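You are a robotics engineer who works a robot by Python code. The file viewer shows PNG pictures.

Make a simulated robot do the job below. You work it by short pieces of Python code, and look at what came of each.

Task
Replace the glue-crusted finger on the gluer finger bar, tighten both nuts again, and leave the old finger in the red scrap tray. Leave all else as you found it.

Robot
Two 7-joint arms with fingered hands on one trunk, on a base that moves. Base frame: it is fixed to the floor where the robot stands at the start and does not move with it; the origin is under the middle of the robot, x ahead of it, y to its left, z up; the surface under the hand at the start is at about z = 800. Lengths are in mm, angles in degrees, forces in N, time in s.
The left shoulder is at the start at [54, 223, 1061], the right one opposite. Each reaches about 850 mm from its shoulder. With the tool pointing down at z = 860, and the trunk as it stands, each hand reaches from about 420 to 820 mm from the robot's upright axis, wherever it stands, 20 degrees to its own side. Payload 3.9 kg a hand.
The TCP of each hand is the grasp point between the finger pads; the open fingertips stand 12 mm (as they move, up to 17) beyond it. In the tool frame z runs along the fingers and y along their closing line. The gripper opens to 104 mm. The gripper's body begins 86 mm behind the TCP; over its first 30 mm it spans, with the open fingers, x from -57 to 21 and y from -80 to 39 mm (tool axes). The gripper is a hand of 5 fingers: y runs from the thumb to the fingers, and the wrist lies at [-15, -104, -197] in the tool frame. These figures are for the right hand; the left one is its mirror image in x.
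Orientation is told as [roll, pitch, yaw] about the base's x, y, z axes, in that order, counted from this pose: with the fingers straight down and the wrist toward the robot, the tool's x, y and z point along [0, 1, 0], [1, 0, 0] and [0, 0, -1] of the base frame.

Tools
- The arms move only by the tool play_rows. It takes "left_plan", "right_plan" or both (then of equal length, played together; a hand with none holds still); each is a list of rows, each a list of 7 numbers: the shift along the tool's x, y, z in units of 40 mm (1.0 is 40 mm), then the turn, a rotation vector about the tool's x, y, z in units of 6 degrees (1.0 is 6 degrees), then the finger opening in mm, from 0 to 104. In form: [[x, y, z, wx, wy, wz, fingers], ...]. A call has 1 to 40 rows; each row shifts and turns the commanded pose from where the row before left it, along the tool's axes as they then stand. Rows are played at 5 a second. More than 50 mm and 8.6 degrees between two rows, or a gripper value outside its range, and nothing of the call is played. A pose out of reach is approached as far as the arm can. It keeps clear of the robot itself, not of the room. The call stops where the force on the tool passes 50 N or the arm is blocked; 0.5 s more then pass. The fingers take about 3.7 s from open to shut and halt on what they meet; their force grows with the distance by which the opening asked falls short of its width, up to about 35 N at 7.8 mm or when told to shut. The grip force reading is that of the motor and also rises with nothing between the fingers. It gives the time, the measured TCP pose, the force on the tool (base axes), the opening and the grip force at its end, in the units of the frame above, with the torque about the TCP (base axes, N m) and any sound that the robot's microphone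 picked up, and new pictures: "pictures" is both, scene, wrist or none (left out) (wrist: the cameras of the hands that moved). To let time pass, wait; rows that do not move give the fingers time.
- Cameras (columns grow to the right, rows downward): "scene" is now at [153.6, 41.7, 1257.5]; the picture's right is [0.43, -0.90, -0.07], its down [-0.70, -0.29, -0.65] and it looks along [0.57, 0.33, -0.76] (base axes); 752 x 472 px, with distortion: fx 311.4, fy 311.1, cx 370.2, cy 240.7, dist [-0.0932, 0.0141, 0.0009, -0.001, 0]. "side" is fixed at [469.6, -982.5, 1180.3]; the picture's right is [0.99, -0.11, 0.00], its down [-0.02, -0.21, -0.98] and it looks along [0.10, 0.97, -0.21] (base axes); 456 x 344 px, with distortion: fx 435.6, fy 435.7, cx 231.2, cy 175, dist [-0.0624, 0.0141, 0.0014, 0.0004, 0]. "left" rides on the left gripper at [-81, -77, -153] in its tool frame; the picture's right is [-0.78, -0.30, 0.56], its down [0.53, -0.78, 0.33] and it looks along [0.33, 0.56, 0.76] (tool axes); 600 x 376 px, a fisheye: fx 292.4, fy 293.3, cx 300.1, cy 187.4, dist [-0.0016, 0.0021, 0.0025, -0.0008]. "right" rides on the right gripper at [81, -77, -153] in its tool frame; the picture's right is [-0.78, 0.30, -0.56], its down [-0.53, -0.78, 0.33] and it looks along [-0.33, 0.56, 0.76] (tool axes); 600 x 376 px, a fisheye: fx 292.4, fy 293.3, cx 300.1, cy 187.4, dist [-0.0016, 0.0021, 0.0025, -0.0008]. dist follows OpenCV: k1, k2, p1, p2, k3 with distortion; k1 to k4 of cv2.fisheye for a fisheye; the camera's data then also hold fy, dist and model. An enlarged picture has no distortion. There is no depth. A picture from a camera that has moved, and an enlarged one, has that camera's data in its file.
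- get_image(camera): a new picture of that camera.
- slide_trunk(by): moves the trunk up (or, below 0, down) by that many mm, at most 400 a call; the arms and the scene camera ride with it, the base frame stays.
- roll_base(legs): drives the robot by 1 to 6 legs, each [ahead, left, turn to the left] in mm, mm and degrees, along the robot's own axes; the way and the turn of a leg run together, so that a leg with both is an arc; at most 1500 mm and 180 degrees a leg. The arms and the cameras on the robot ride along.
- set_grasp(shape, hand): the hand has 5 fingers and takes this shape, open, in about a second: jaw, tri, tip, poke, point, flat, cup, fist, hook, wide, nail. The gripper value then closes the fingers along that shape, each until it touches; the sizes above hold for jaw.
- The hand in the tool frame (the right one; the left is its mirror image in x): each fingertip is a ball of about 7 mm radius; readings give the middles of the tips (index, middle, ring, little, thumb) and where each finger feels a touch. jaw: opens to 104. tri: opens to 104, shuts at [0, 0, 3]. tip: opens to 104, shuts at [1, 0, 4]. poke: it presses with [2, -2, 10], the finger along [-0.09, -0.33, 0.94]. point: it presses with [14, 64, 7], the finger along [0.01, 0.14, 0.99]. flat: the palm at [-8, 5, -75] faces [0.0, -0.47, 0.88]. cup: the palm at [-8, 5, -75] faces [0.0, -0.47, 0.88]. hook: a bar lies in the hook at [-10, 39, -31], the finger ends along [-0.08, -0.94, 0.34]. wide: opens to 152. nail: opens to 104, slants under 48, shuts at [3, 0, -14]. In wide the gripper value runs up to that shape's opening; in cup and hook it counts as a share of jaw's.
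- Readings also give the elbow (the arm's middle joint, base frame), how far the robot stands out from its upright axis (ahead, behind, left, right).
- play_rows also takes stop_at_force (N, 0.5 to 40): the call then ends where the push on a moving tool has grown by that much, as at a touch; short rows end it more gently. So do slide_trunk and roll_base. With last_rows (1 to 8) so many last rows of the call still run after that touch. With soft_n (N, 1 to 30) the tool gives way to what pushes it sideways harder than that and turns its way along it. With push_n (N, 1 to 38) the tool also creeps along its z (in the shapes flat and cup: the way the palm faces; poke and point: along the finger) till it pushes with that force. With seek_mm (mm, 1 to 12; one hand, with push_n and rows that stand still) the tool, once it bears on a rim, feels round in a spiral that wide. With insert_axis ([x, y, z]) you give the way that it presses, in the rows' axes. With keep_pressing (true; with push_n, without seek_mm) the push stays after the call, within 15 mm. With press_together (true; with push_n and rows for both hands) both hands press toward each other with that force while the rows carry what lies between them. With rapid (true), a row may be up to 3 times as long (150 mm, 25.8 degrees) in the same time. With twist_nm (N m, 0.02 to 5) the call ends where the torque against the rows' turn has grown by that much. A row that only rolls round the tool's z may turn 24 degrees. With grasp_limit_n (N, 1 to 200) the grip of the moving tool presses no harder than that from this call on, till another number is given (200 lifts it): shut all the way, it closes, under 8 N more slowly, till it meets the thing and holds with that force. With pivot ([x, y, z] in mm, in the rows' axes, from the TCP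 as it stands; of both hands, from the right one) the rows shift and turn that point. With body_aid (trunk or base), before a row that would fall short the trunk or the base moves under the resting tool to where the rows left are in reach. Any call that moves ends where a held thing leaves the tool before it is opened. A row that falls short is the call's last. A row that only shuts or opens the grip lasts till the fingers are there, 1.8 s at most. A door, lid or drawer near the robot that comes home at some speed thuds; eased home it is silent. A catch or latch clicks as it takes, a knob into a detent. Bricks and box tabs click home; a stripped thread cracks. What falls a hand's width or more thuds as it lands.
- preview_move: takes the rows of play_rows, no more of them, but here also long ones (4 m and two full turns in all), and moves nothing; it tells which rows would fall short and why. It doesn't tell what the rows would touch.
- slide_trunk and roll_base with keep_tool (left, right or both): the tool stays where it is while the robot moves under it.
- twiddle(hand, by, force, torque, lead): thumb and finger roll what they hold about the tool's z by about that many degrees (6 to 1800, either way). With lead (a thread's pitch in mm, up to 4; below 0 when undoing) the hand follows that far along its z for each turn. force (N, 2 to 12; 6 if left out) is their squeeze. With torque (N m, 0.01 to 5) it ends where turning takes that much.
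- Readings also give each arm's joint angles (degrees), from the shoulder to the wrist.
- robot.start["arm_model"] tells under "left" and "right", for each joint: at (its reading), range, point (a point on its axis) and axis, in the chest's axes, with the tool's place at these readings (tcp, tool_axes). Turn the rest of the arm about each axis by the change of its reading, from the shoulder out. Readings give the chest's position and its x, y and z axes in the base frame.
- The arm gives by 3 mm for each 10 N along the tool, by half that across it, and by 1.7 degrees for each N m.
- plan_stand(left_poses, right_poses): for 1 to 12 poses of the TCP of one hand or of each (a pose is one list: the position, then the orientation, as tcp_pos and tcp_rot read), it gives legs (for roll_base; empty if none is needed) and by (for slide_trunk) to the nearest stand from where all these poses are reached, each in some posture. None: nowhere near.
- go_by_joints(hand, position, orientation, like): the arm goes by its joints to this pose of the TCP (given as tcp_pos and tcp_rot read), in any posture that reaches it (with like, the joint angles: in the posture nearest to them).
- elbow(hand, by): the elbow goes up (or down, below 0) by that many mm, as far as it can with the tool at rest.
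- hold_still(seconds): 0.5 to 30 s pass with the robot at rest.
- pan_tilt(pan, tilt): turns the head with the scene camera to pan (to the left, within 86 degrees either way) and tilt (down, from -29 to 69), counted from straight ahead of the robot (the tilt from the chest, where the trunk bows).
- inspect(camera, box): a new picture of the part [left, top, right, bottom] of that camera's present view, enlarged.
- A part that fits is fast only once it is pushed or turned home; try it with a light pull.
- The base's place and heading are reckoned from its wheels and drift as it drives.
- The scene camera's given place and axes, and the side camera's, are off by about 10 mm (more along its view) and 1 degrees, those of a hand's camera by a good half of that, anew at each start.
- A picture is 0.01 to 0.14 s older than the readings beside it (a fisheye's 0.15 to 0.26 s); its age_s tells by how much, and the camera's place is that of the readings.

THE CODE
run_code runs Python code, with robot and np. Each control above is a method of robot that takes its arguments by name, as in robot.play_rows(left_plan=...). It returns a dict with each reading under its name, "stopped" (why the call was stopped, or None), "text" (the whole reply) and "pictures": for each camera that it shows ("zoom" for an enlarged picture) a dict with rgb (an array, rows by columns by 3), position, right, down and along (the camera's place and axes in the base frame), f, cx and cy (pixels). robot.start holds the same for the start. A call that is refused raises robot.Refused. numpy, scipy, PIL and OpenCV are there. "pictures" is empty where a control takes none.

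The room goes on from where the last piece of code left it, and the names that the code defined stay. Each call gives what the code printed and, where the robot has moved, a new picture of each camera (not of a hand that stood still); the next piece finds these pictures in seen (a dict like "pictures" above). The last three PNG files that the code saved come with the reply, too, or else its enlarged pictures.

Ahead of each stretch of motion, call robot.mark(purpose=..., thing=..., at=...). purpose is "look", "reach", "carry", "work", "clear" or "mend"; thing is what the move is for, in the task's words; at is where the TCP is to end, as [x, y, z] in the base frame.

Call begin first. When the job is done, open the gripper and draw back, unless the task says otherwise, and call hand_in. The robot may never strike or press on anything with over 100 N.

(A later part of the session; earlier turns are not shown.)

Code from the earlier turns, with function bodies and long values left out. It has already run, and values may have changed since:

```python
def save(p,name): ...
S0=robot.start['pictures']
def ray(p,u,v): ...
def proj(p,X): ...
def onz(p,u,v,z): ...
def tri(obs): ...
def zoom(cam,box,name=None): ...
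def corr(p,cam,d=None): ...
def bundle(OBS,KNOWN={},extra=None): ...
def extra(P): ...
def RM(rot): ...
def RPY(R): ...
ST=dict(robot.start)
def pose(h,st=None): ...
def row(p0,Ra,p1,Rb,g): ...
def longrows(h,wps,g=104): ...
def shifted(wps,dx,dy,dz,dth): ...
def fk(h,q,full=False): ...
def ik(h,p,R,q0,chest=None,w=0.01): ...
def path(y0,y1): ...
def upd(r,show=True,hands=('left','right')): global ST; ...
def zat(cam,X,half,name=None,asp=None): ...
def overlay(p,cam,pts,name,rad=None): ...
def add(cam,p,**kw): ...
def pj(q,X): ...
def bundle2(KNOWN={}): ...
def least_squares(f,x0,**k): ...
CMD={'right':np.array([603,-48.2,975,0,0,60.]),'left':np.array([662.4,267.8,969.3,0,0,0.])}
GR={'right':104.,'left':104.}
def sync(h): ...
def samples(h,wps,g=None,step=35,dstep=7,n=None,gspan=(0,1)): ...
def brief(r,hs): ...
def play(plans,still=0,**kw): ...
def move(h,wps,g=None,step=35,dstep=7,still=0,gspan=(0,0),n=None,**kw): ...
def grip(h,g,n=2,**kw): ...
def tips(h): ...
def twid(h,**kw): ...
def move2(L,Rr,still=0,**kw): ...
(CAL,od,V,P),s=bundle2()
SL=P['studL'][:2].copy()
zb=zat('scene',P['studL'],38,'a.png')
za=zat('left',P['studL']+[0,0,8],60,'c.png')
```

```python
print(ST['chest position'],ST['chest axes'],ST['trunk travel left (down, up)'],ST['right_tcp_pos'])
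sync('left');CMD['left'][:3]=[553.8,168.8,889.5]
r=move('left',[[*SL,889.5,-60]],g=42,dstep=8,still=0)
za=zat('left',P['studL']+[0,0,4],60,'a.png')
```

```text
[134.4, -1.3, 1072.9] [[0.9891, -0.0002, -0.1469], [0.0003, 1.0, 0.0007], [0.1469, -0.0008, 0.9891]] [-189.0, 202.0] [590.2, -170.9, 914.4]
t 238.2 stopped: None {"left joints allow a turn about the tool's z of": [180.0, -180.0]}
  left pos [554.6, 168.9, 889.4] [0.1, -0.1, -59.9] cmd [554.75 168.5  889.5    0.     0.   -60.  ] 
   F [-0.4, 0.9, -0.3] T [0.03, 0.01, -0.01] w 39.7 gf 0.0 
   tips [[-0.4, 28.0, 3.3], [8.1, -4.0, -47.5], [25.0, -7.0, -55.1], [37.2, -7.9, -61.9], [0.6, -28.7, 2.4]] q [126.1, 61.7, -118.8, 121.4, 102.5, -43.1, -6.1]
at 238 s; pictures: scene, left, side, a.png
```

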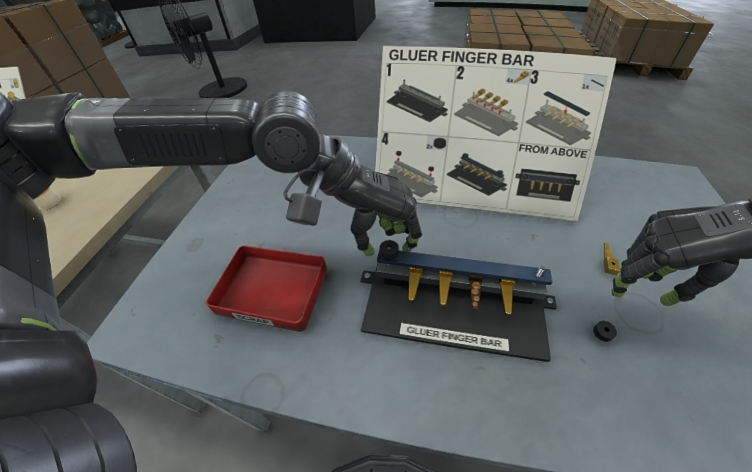

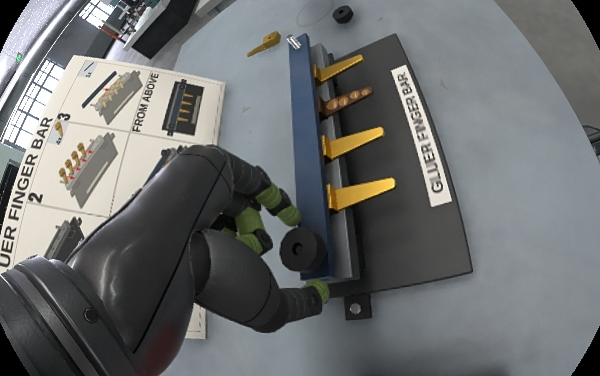

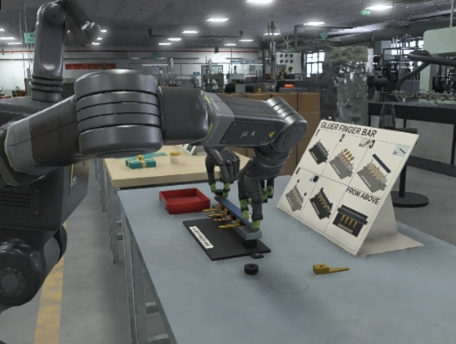

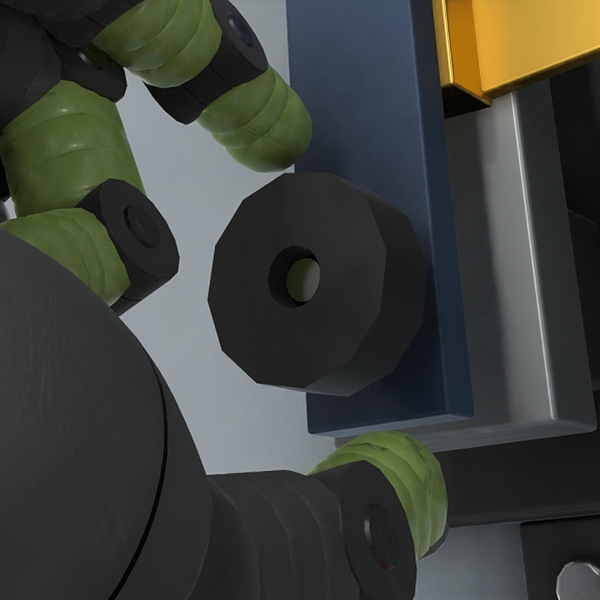

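```python
r=twid('left',by=-720,lead=-1.25,force=6)
zb=zat('scene',P['studL'],38,'a.png');zc=zat('side',P['studL'],28,'b.png');za=zat('left',P['studL']+[0,0,8],60,'c.png')
```

```text
t 288.6 stopped: it has come off its thread and is still held {'left_touch': [[-1.2, 16.1, 4.3], None, None, None, [0.3, -13.6, 2.9]], 'fingers rolled': -520.0, 'strokes': 7}
  left pos [553.6, 167.8, 895.7] [-0.3, 0.1, 95.0] cmd [554.75 168.5  889.5    0.     0.   -60.  ] 
   F [-0.9, -0.3, -0.3] T [0.03, -0.01, 0.04] w 25.7 gf 5.3 
   tips [[-0.1, 21.0, 4.7], [7.8, -1.7, -58.2], [25.2, -4.5, -64.0], [36.9, -4.2, -69.8], [-0.7, -20.4, 3.3]] q [120.2, 24.8, -111.2, 107.4, 100.3, -110.0, 171.5]
at 289 s; pictures: scene, left, side, a.png, b.png, c.png
```

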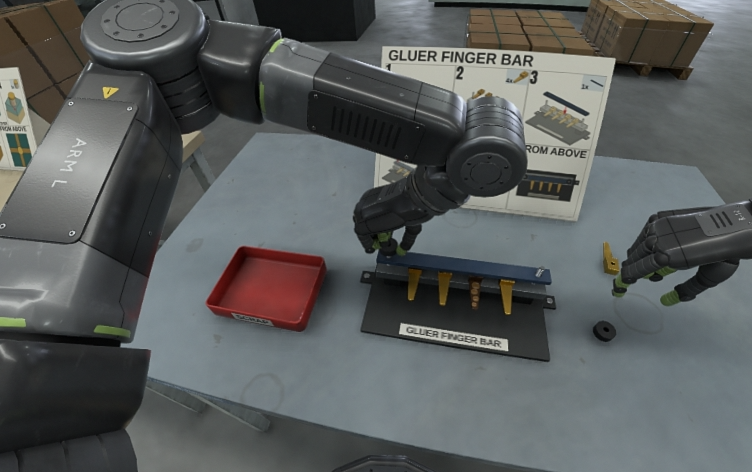

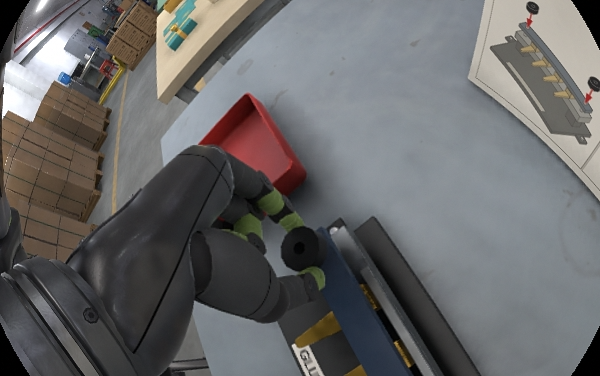

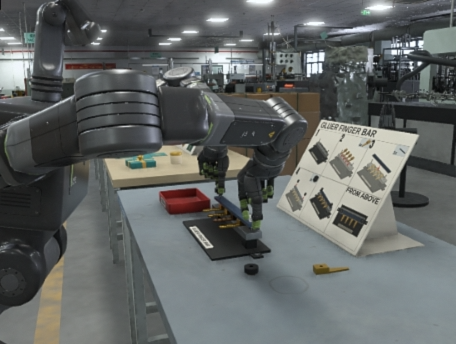

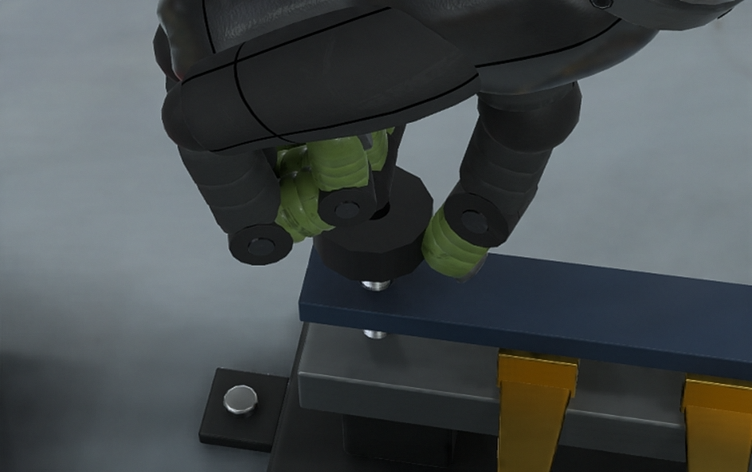

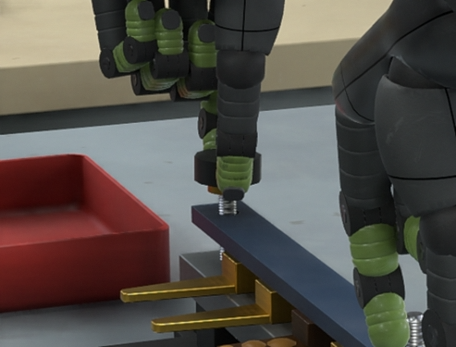

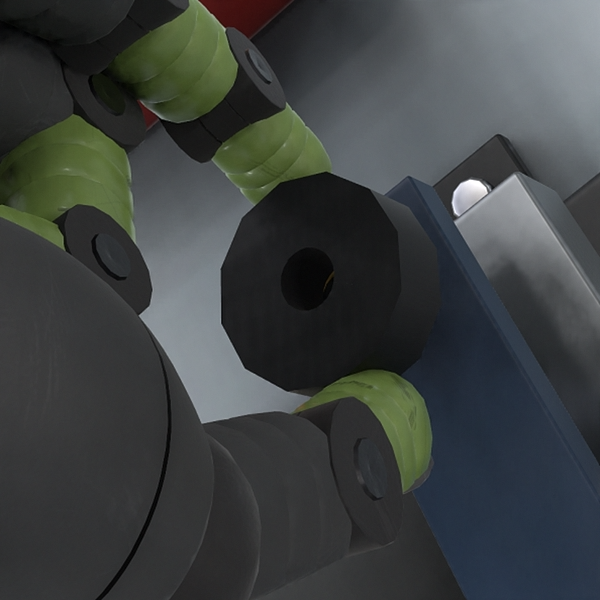

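```python
robot.mark(purpose='carry',thing='left nut (lay it on the bench)',at=[625,245,813])
CMD['left']=np.array([553.8,168.1,895.5,-0.3,0.1,95.]);GR['left']=0
r=move('left',[[553.8,168.1,913,90]],g=0,step=5,grasp_limit_n=9,stop_at_force=5)
if not r['stopped']:
    r=move('left',[[600,220,918,40],[625,245,865,3],[625,245,822,0]],dstep=8)
    r=move('left',[[625,245,809,0]],step=2,stop_at_force=2.5)
zb=zat('scene',[625,245,815],38,'a.png');za=zat('left',[625,245,815],60,'b.png');zLnut_held=za
```

```text
t 290.3 stopped: None {'left_touch': [[-1.1, 15.9, 4.7], None, None, None, [-0.4, -13.7, 3.2]], "left joints allow a turn about the tool's z of": [330.0, -30.0]}
  left pos [554.5, 168.9, 912.8] [-0.1, 0.0, 90.2] cmd [553.8 168.1 913.    0.    0.   90. ] 
   F [0.8, 0.3, -0.8] T [-0.04, -0.01, -0.01] w 26.1 gf 8.8 
   tips [[-0.1, 19.7, 3.3], [7.9, -2.1, -58.8], [25.2, -3.3, -64.5], [36.9, -4.2, -69.8], [-0.7, -20.4, 3.3]] q [129.4, 22.6, -118.4, 108.8, 104.0, -103.7, 165.3]
t 293.9 stopped: None {'left_touch': [[-1.7, 16.3, 3.0], None, None, None, [0.2, -14.3, 2.9]], "left joints allow a turn about the tool's z of": [210.0, -120.0]}
  left pos [625.6, 246.0, 822.1] [0.1, -0.2, 0.3] cmd [625. 245. 822.   0.   0.   0.] 
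   F [1.0, 0.2, 0.6] T [0.01, 0.04, 0.0] w 25.7 gf 9.2 
   tips [[-0.3, 19.5, 3.9], [7.9, -2.1, -58.8], [25.2, -3.3, -64.5], [36.9, -4.2, -69.8], [0.2, -18.9, 2.6]] q [116.9, 58.5, -122.1, 119.7, 52.3, -56.7, 76.2]
t 295.9 stopped: stopped in row 8 (left hand): the force on the tool changed by as much as was asked; the commanded pose now lies on the row's line, as far along as the tool got {'left_touch': [[-1.7, 16.1, 3.2], None, None, None, [0.5, -13.2, 3.4]], "left joints allow a turn about the tool's z of": [30.0, -120.0], 'stopped in row 8 (left hand)': "the force on the tool changed by as much as was asked; the commanded pose now lies on the row's line, as far along as the tool got"}
  left pos [626.8, 245.5, 813.5] [0.1, -0.2, 0.4] cmd [626.8 245.5 813.5   0.1  -0.2   0.4] 
   F [0.0, -0.4, 0.5] T [0.03, 0.03, -0.03] w 25.8 gf 9.6 
   tips [[-0.3, 19.5, 3.9], [7.9, -2.1, -58.8], [25.2, -3.3, -64.5], [36.9, -4.2, -69.8], [0.2, -18.9, 2.6]] q [115.5, 58.3, -122.1, 119.4, 50.7, -56.2, 77.1]
at 296 s; pictures: scene, left, side, a.png, b.png
```

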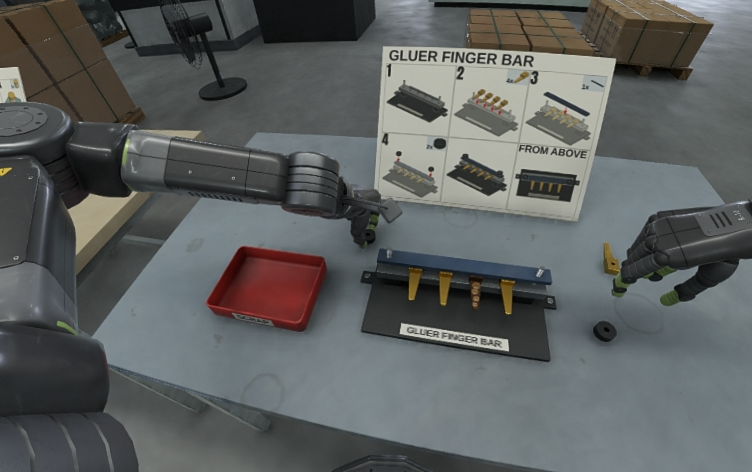

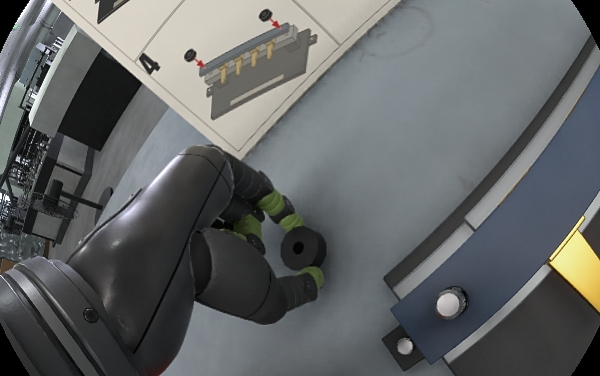

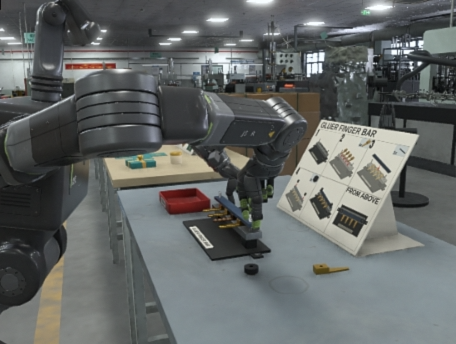

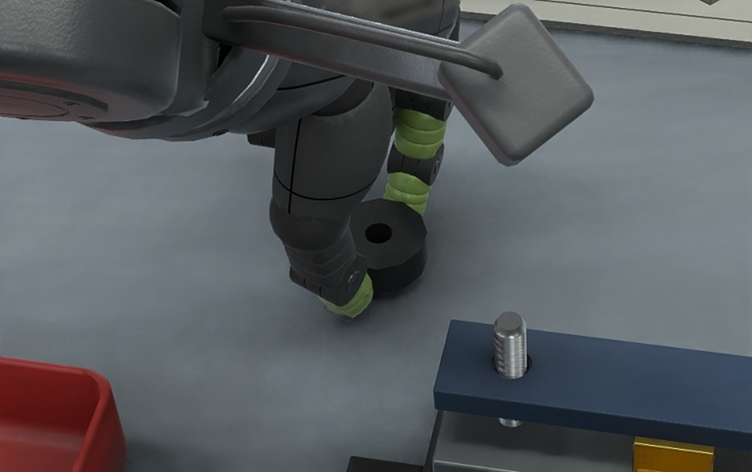

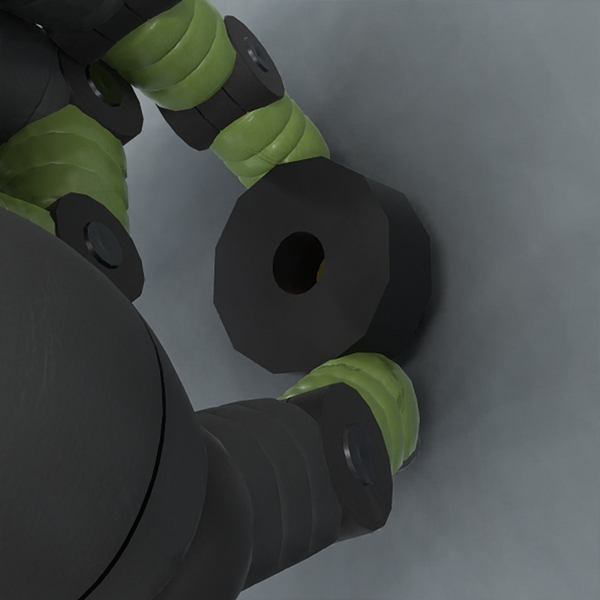

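```python
sc=corr(S0['scene'],'scene')
print('jar',onz(sc,82,175,800),'beige corner',onz(sc,65,275,800),onz(sc,190,112,800),'card2',onz(sc,75,148,800),'gift',onz(sc,50,215,820))
C=(P['studL']+P['studR'])/2; A=(P['studL']-P['studR']);A[2]=0;A/=np.linalg.norm(A);B=np.array([A[1],-A[0],0]);YAW=np.degrees(np.arctan2(B[1],B[0]));print(C,YAW)
def bp(a,b,z): return np.r_[(C+a*A+b*B)[:2],z]
robot.mark(purpose='clear',thing='left nut',at=[625,245,880])
r=grip('left',46,1)
robot.mark(purpose='reach',thing='clamp strip of the finger bar',at=bp(0,0,871).tolist())
r=move('left',[[625,243,880,0],[612,185,935,5],[*bp(0,0,925),YAW]],step=32)
r=upd(robot.set_grasp(shape='tri',hand='left'),False);brief(r,['left']);GR['left']=104
za=zat('left',bp(0,0,871),110);overlay(za,'left',tips('left')+list(P.values())+[bp(0,-12,871),bp(0,12,871),bp(13,-14,863),bp(-13,-14,863)],'a.png')
zb=zat('scene',bp(0,0,871),70,'b.png')
```

```text
jar [ 408.42 1123.06  800.  ] beige corner [175.4  780.37 800.  ] [ 795.15 1076.85  800.  ] card2 [ 493.84 1328.08  800.  ] gift [261.54 990.28 820.  ]
[580.62  59.55 888.32] 13.358998941006993
t 297.7 stopped: None {'left_mean force': [0.1, 0.01, 0.53], 'right_mean force': [-0.17, -0.11, -0.13], "left joints allow a turn about the tool's z of": [30.0, -120.0]}
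  left pos [625.4, 245.7, 812.5] [0.1, -0.2, 0.4] cmd [626.8 245.5 813.5   0.1  -0.2   0.4] 
   F [1.0, 0.8, -0.1] T [0.03, 0.04, 0.0] w 45.5 gf 0.2 
   tips [[-1.1, 29.8, 4.0], [9.4, -3.0, -47.0], [25.6, -6.4, -55.4], [36.1, -8.7, -63.6], [0.3, -31.3, 2.8]] q [115.6, 58.5, -122.1, 119.5, 50.7, -56.2, 77.0]
t 300.6 stopped: None {"left joints allow a turn about the tool's z of": [250.0, -110.0]}
  left pos [578.7, 58.8, 924.2] [0.2, 0.0, 13.0] cmd [580.62  59.55 925.     0.     0.    13.36] 
   F [-0.1, 1.0, 0.2] T [0.02, 0.0, -0.01] w 45.5 gf 0.0 
   tips [[-1.1, 29.8, 4.0], [9.4, -3.0, -47.0], [25.6, -6.4, -55.4], [36.0, -7.5, -62.8], [0.3, -31.3, 2.8]] q [126.8, 24.3, -108.9, 120.1, 73.5, -82.6, 109.5]
t 301.5 stopped: None {}
  left pos [578.8, 58.8, 924.3] [0.2, 0.0, 13.0] cmd [580.62  59.55 925.     0.     0.    13.36] 
   F [0.5, 0.2, 0.5] T [0.01, 0.01, -0.02] w 95.1 gf 0.1 
   tips [[-7.9, 57.7, 3.1], [8.8, 54.6, 3.8], [25.6, -6.4, -55.4], [36.0, -7.5, -62.8], [0.5, -59.6, 1.8]] q [126.8, 24.4, -108.9, 120.1, 73.5, -82.6, 109.5]
at 302 s; pictures: scene, left, side, a.png, b.png
```

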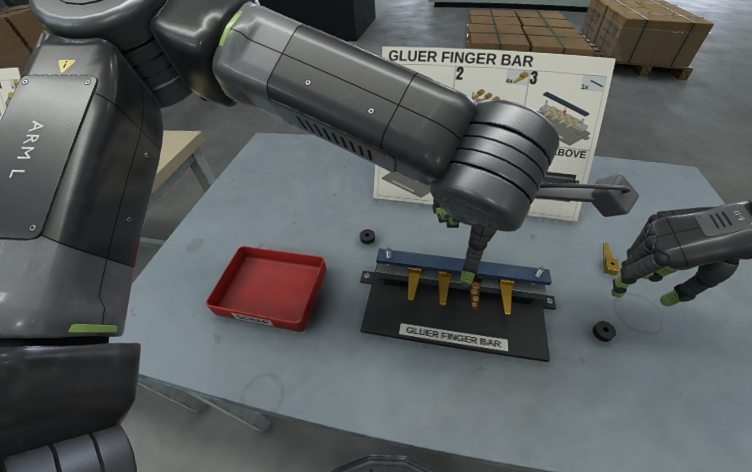

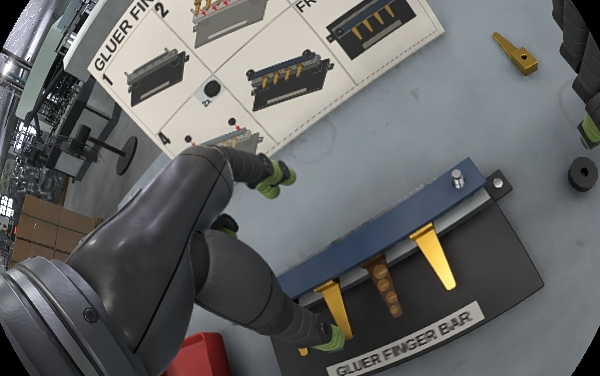

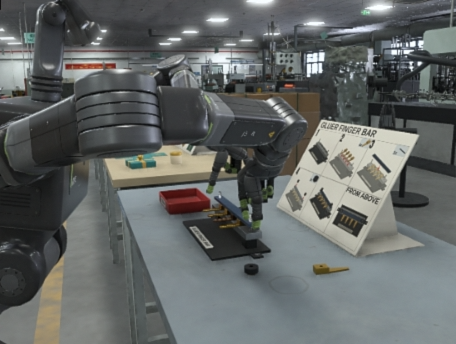

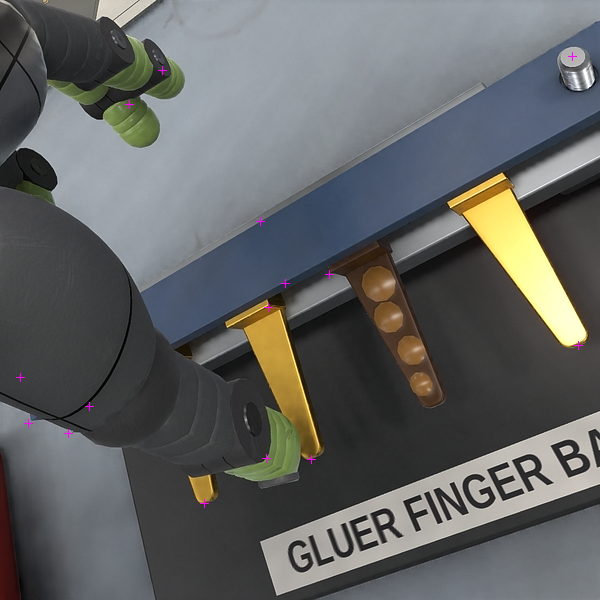

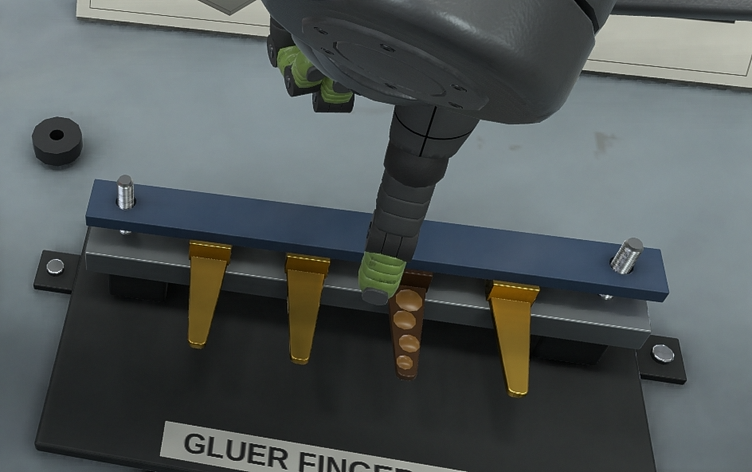

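```python
CMD['left']=np.array([579.1,59.0,924.3,0.2,0,13.0])
r=move('left',[[*bp(0,0,890),YAW],[*bp(0,0,870),YAW]],g=40,step=8,still=2,stop_at_force=5)
za=zat('left',bp(0,0,871),70);overlay(za,'left',tips('left')+[bp(0,-12,871),bp(0,12,871),bp(13,-14,863),bp(-13,-14,863)],'a.png')
zb=zat('scene',bp(0,0,871),40,'b.png')
zc=zat('right',bp(0,0,871),40,'c.png')
```

```text
t 306.9 stopped: None {'left_mean force': [-0.03, -0.2, -0.16], 'right_mean force': [0.22, 0.01, 0.22], "left joints allow a turn about the tool's z of": [250.0, -80.0]}
  left pos [580.4, 58.7, 871.0] [-0.3, 0.0, 13.5] cmd [580.62  59.55 870.     0.     0.    13.36] 
   F [-0.3, -0.1, 0.3] T [0.01, 0.02, 0.02] w 40.0 gf 0.0 
   tips [[-9.3, 26.8, 3.9], [8.9, 27.2, 3.3], [25.6, -6.4, -55.4], [36.0, -7.5, -62.8], [0.3, -28.6, 2.5]] q [121.1, 22.9, -113.5, 120.9, 65.5, -80.5, 115.4]
at 307 s; pictures: scene, left, side, a.png, b.png, c.png
```

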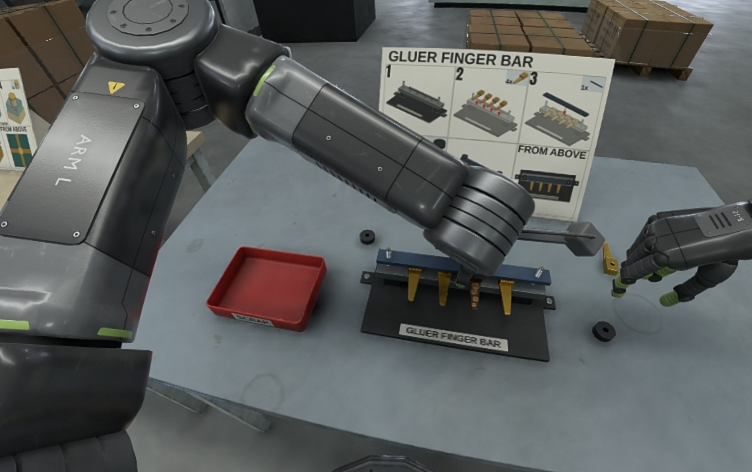

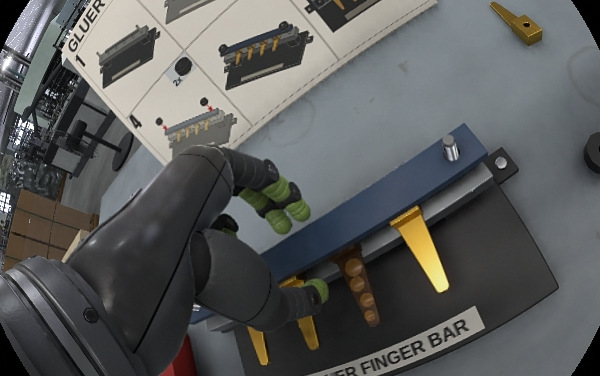

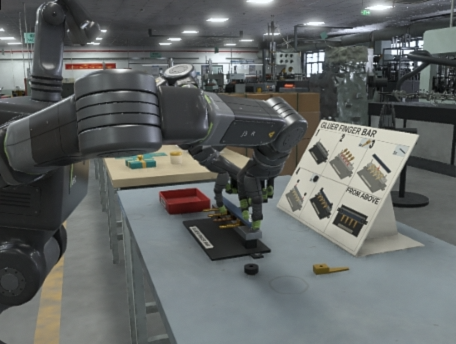

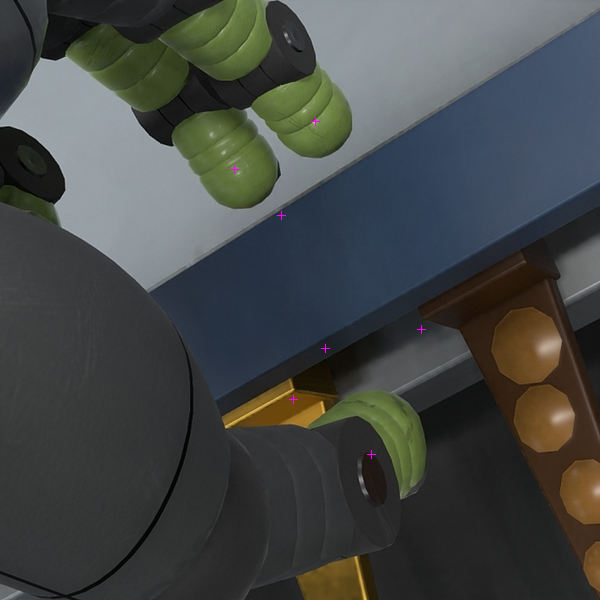

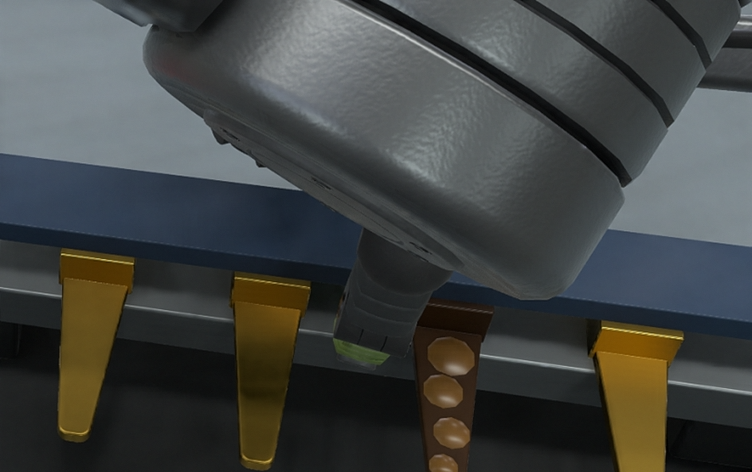

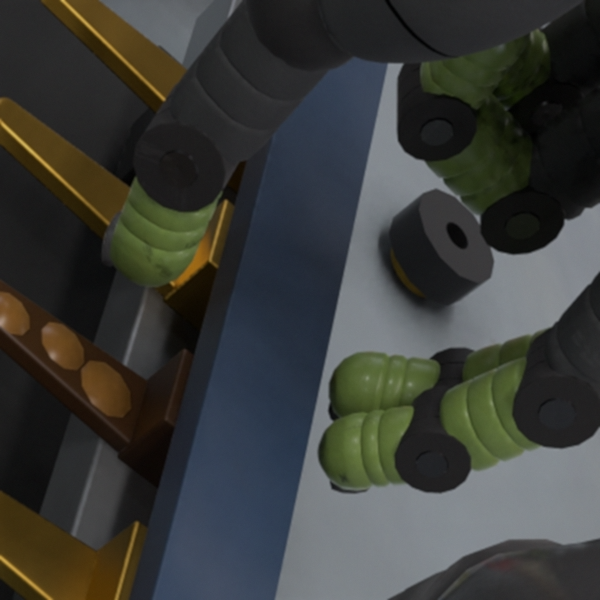

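```python
r=grip('left',0,4,grasp_limit_n=22)
zl_strip0=zat('left',bp(0,0,871),70,'a.png')
zl_stripR0=zoom('left',[410,105,500,195],'b.png')
zc=zat('right',bp(0,0,871),40,'c.png')
```

```text
t 308.8 stopped: None {'left_mean force': [0.69, 0.28, 0.61], 'left_touch': [[-8.5, 11.4, 4.1], [9.1, 12.4, 3.1], None, None, [-0.4, -12.7, 3.1]], 'right_mean force': [-0.04, -0.13, 0.14], "left joints allow a turn about the tool's z of": [250.0, -80.0]}
  left pos [581.0, 59.0, 870.4] [-0.5, -0.1, 13.5] cmd [580.62  59.55 870.     0.     0.    13.36] 
   F [2.2, 2.3, 1.3] T [-0.02, -0.03, 0.02] w 18.1 gf 21.8 
   tips [[-9.2, 16.1, 3.7], [8.7, 15.7, 2.8], [24.4, -7.6, -62.9], [36.4, -7.1, -68.6], [0.0, -16.8, 3.4]] q [121.0, 22.8, -113.6, 121.0, 65.3, -80.5, 115.5]
at 309 s; pictures: scene, left, side, a.png, b.png, c.png
```

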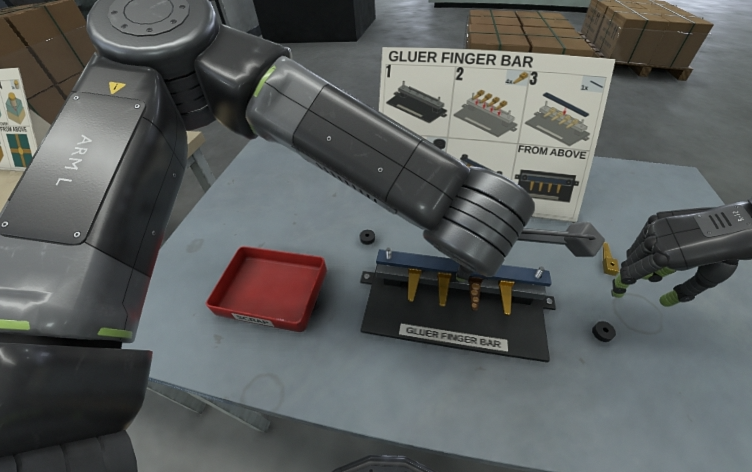

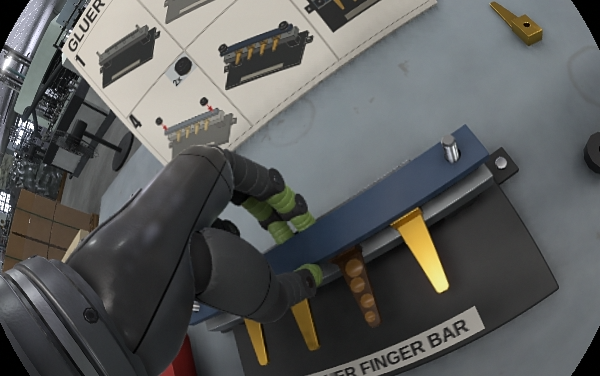

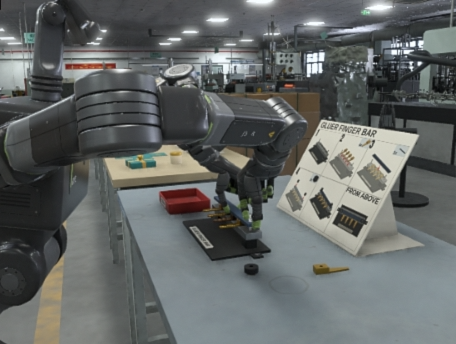

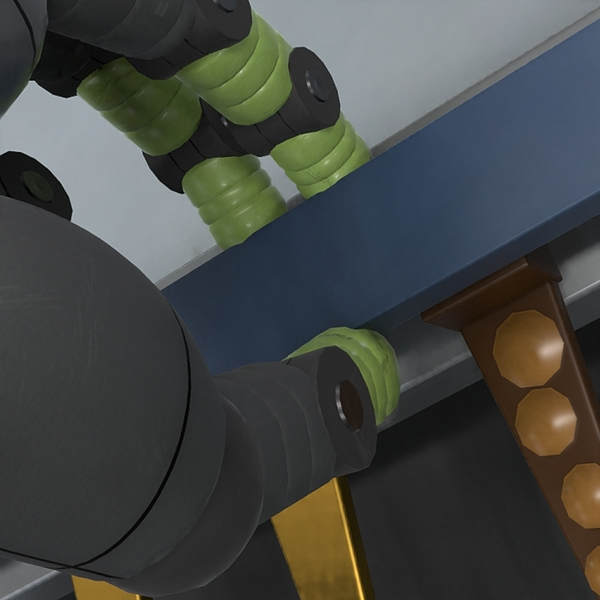

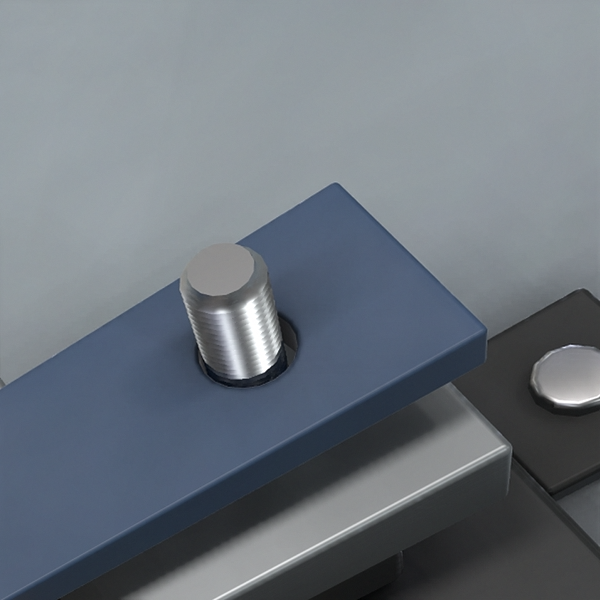

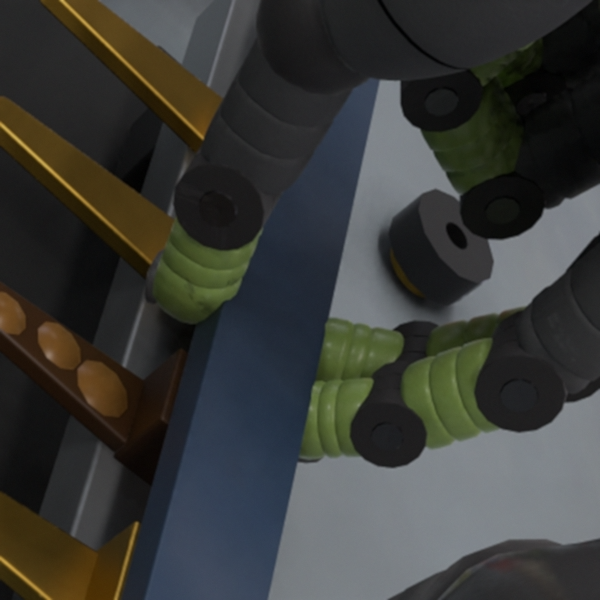

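```python
robot.mark(purpose='carry',thing='clamp strip (lift it off and hold it aside)',at=[560,560,980])
r=move('left',[[*bp(0.4,0,905),YAW]],step=4,stop_at_force=10,still=2)
zl_strip1=zat('left',bp(0,0,906),70,'a.png')
zl_stripR1=zoom('left',[410,105,500,195],'b.png')
zb=zat('scene',bp(0,0,885),75,'c.png')
```

```text
t 311.9 stopped: None {'left_mean force': [-0.09, 0.0, -1.65], 'left_touch': [[-8.6, 11.1, 3.3], [8.7, 11.2, 3.6], None, None, [-0.4, -12.9, 3.4]], 'right_mean force': [0.03, 0.14, 0.13], "left joints allow a turn about the tool's z of": [250.0, -110.0]}
  left pos [579.7, 58.5, 905.5] [-0.4, 0.0, 13.5] cmd [580.53  59.94 905.     0.     0.    13.36] 
   F [-0.3, 0.1, -1.1] T [0.01, -0.02, 0.0] w 17.7 gf 21.8 
   tips [[-8.6, 14.9, 4.3], [8.7, 15.7, 2.8], [24.9, -5.5, -65.6], [36.6, -5.5, -69.6], [0.0, -16.8, 3.4]] q [124.3, 24.2, -110.1, 120.7, 70.3, -82.2, 112.0]
at 312 s; pictures: scene, left, side, a.png, b.png, c.png
```

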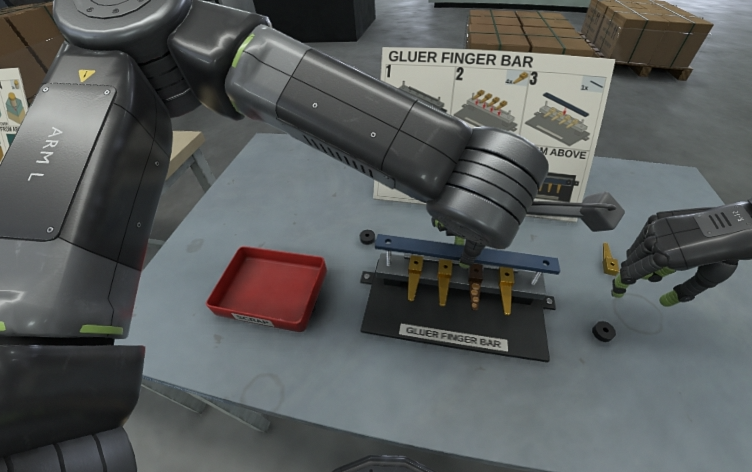

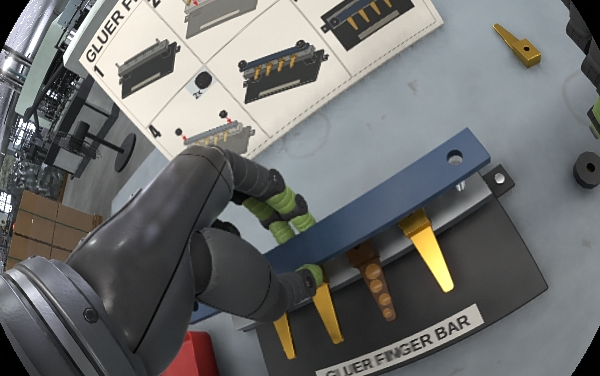

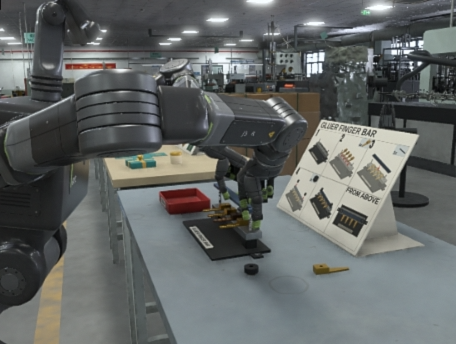

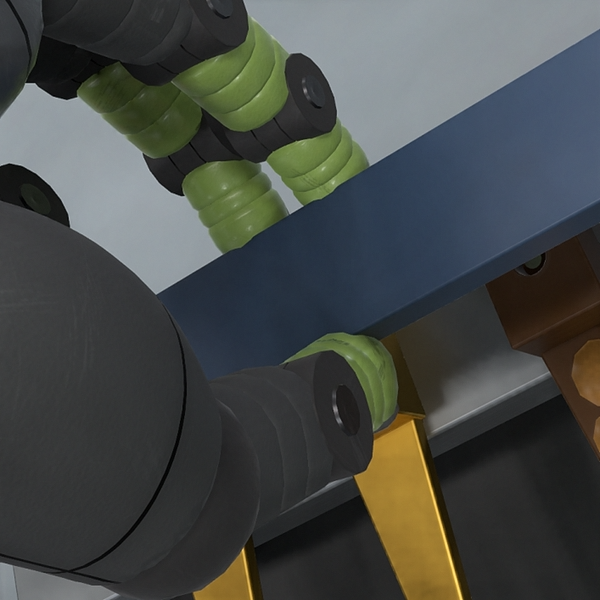

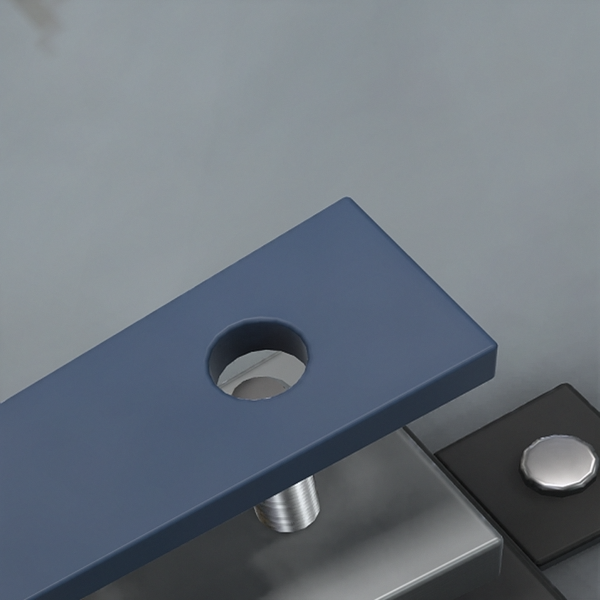

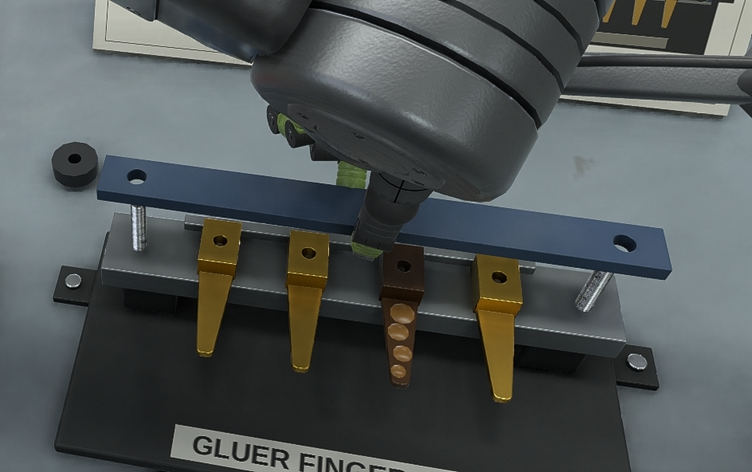

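```python
PIN=bp(-23,0,863);print(PIN)
YP=YAW+90
WR=[[*PIN[:2],915,YP],[*PIN[:2],861,YP],[*PIN[:2],915,YP],[472,346,900,YP-10],[472,346,816,YP-10],[472,346,920,YP-10],[600,60,950,20],[731.3,-185.4,870,-85],[731.3,-185.4,812,-85],[731.3,-185.4,870,-85],[660,-80,920,10],[*PIN[:2],905,YP],[*PIN[:2],861,YP]]
for Lp in ([560,570,980,13],[520,600,960,20]):
    print(robot.preview_move(right_plan=longrows('right',shifted(WR,0,0,0,0),40),left_plan=longrows('left',shifted([Lp]*len(WR),0,0,0,0),0))['text'])
    print(ik('left',Lp[:3],RM([0,0,Lp[3]]),np.array(ST['left_joint angles'])))
q=np.array(ST['right_joint angles'])
for w in WR:
    q,e,el=ik('right',w[:3],RM([0,0,w[3]]),q);print(np.round(w),q.round(),round(e,1),el.round())
```

```text
[585.94  37.17 863.  ]
right hand would fall short: row 4, 5, 6 (row 4: joint 2 at its end (1 is at the shoulder); short by 18.0 mm and 0.0 degrees; another posture of the arm reaches the last pose; with body_aid the robot looks for a place from which the rows are in reach)
left fingertips at the last pose, as now bent (base frame): [[577.0, 566.0, 977.0], [574.0, 583.0, 978.0], [550.0, 594.0, 1046.0], [546.0, 606.0, 1052.0], [544.0, 567.0, 978.0]]
right fingertips at the last pose, as now bent (base frame): [[580.0, 66.0, 858.0], [596.0, 35.0, 909.0], [612.0, 36.0, 918.0], [624.0, 37.0, 924.0], [594.0, 7.0, 859.0]]
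(array([ 131.48,   93.65, -101.34,   95.11,   80.9 ,  -75.97,   14.05]), 0.00516862422103072, array([ 173.84,  549.38, 1064.53]))
right hand would fall short: row 4, 5, 6 (row 4: joint 2 at its end (1 is at the shoulder); short by 18.0 mm and 0.0 degrees; another posture of the arm reaches the last pose; with body_aid the robot looks for a place from which the rows are in reach)
left fingertips at the last pose, as now bent (base frame): [[538.0, 598.0, 957.0], [532.0, 615.0, 958.0], [507.0, 623.0, 1026.0], [502.0, 634.0, 1032.0], [504.0, 595.0, 958.0]]
right fingertips at the last pose, as now bent (base frame): [[580.0, 66.0, 858.0], [596.0, 35.0, 909.0], [612.0, 36.0, 918.0], [624.0, 37.0, 924.0], [594.0, 7.0, 859.0]]
(array([128.84, 100.95, -98.51,  98.57,  76.74, -76.66,  16.74]), 0.0049969810598669085, array([ 137.39,  546.62, 1044.2 ]))
[586.  37. 915. 103.] [ 116.   20. -107.   88.  136.  -54.  -52.] 0.0 [ 474. -320. 1157.]
[586.  37. 861. 103.] [ 110.   20. -108.   88.  131.  -50.  -52.] 0.0 [ 482. -320. 1124.]
[586.  37. 915. 103.] [ 114.   21. -105.   88.  133.  -55.  -50.] 0.0 [ 475. -322. 1149.]
[472. 346. 900.  93.] [102. -22. -90.  68.  96. -50.  -4.] 17.2 [ 468.  -84. 1089.]
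[472. 346. 816.  93.] [ 87. -22. -90.  67.  82. -50.  -5.] 17.4 [ 463.  -84. 1012.]
[472. 346. 920.  93.] [106. -22. -90.  67. 100. -50.  -5.] 17.3 [ 466.  -84. 1107.]
[600  60 950  20] [117.  15. -95. 105.  71. -73.  75.] 0.0 [ 478. -291. 1167.]
[ 731. -185.  870.  -85.] [ 111.   14. -114.   65.   83. -102.  132.] 0.0 [ 489. -284. 1129.]
[ 731. -185.  812.  -85.] [ 106.   13. -117.   64.   81.  -97.  134.] 0.0 [ 495. -279. 1100.]
[ 731. -185.  870.  -85.] [ 110.   14. -112.   65.   81. -103.  132.] 0.0 [ 490. -286. 1125.]
[660 -80 920  10] [ 118.   33. -105.  107.   69.  -66.   71.] 0.0 [ 442. -389. 1158.]
[586.  37. 905. 103.] [ 93.  21. -76.  88. 107. -72. -39.] 0.0 [ 485. -323. 1043.]
[586.  37. 861. 103.] [ 88.  21. -78.  88. 104. -69. -41.] 0.0 [ 481. -325. 1017.]
at 312 s; pictures: scene, side
```

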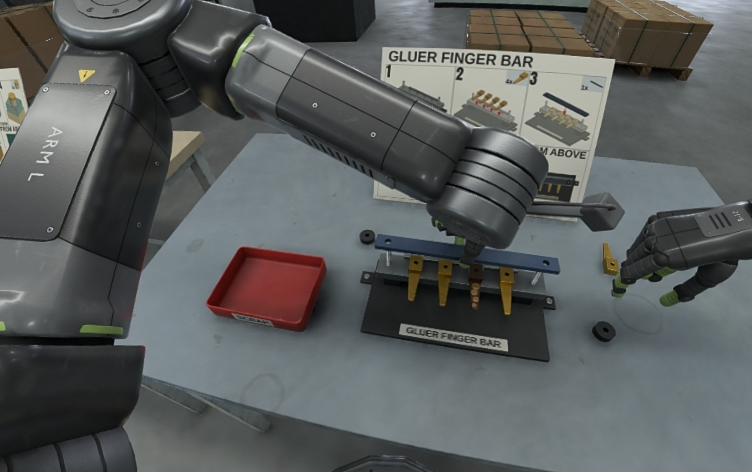

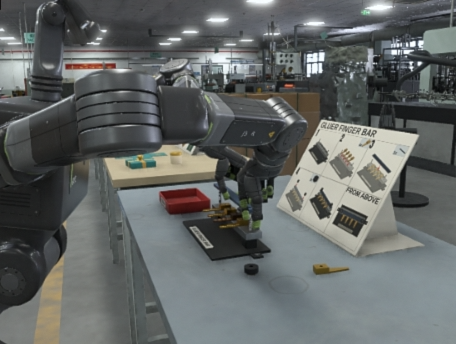

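```python
robot.mark(purpose='reach',thing='glue-crusted finger',at=[float(PIN[0]),float(PIN[1]),862])
r=upd(robot.set_grasp(shape='tri',hand='right'),False);GR['right']=104
CMD['right']=np.array([590.1,-170.3,914.3,0.2,-0.3,100.1])
r=move2(dict(wps=[[572,150,935,YAW],[560,570,980,YAW]],step=32),dict(wps=[[*PIN[:2],912,YP]],g=34,gspan=(0,.5)),still=2)
fh=[bp(a,0,863) for a in (69,23,-23,-69)]
za=zat('right',PIN,75);overlay(za,'right',tips('right')+fh+list(P.values()),'a.png')
zb=zat('scene',PIN+[0,0,15],45);overlay(zb,'scene',tips('right')+fh,'b.png')
zl_stripR2=zoom('left',[410,105,500,195],'c.png')
```

```text
t 317.6 stopped: None {'left_mean force': [-0.01, 0.01, -1.57], 'left_touch': [[-8.8, 10.7, 3.6], [9.3, 11.5, 3.7], None, None, [0.1, -11.8, 2.3]], 'right_mean force': [0.06, 0.2, -0.03], "left joints allow a turn about the tool's z of": [100.0, -130.0], "right joints allow a turn about the tool's z of": [60.0, -130.0]}
  left pos [558.4, 571.1, 977.9] [-0.4, 0.1, 13.5] cmd [560.   570.   980.     0.     0.    13.36] 
   F [0.0, 0.6, -1.9] T [0.03, 0.02, 0.0] w 17.3 gf 22.2 
   tips [[-8.9, 16.1, 4.1], [9.0, 16.2, 4.4], [26.0, -4.2, -65.0], [36.6, -5.5, -69.6], [0.0, -16.8, 3.4]] q [135.2, 94.1, -102.4, 96.1, 80.6, -78.1, 14.9]
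  right pos [585.5, 38.0, 913.3] [0.0, -0.1, 103.2] cmd [585.94  37.17 912.    -0.     0.   103.36] 
   F [0.3, -0.3, 0.2] T [-0.02, -0.02, 0.01] w 35.0 gf 0.1 
   tips [[8.4, 23.6, 4.6], [-9.2, 23.9, 5.0], [-25.0, -7.1, -56.5], [-36.5, -8.3, -61.7], [0.3, -25.4, 2.4]] q [118.5, 20.6, -108.7, 88.8, 138.0, -53.0, -52.1]
at 318 s; pictures: scene, right, left, side, a.png, b.png, c.png
```

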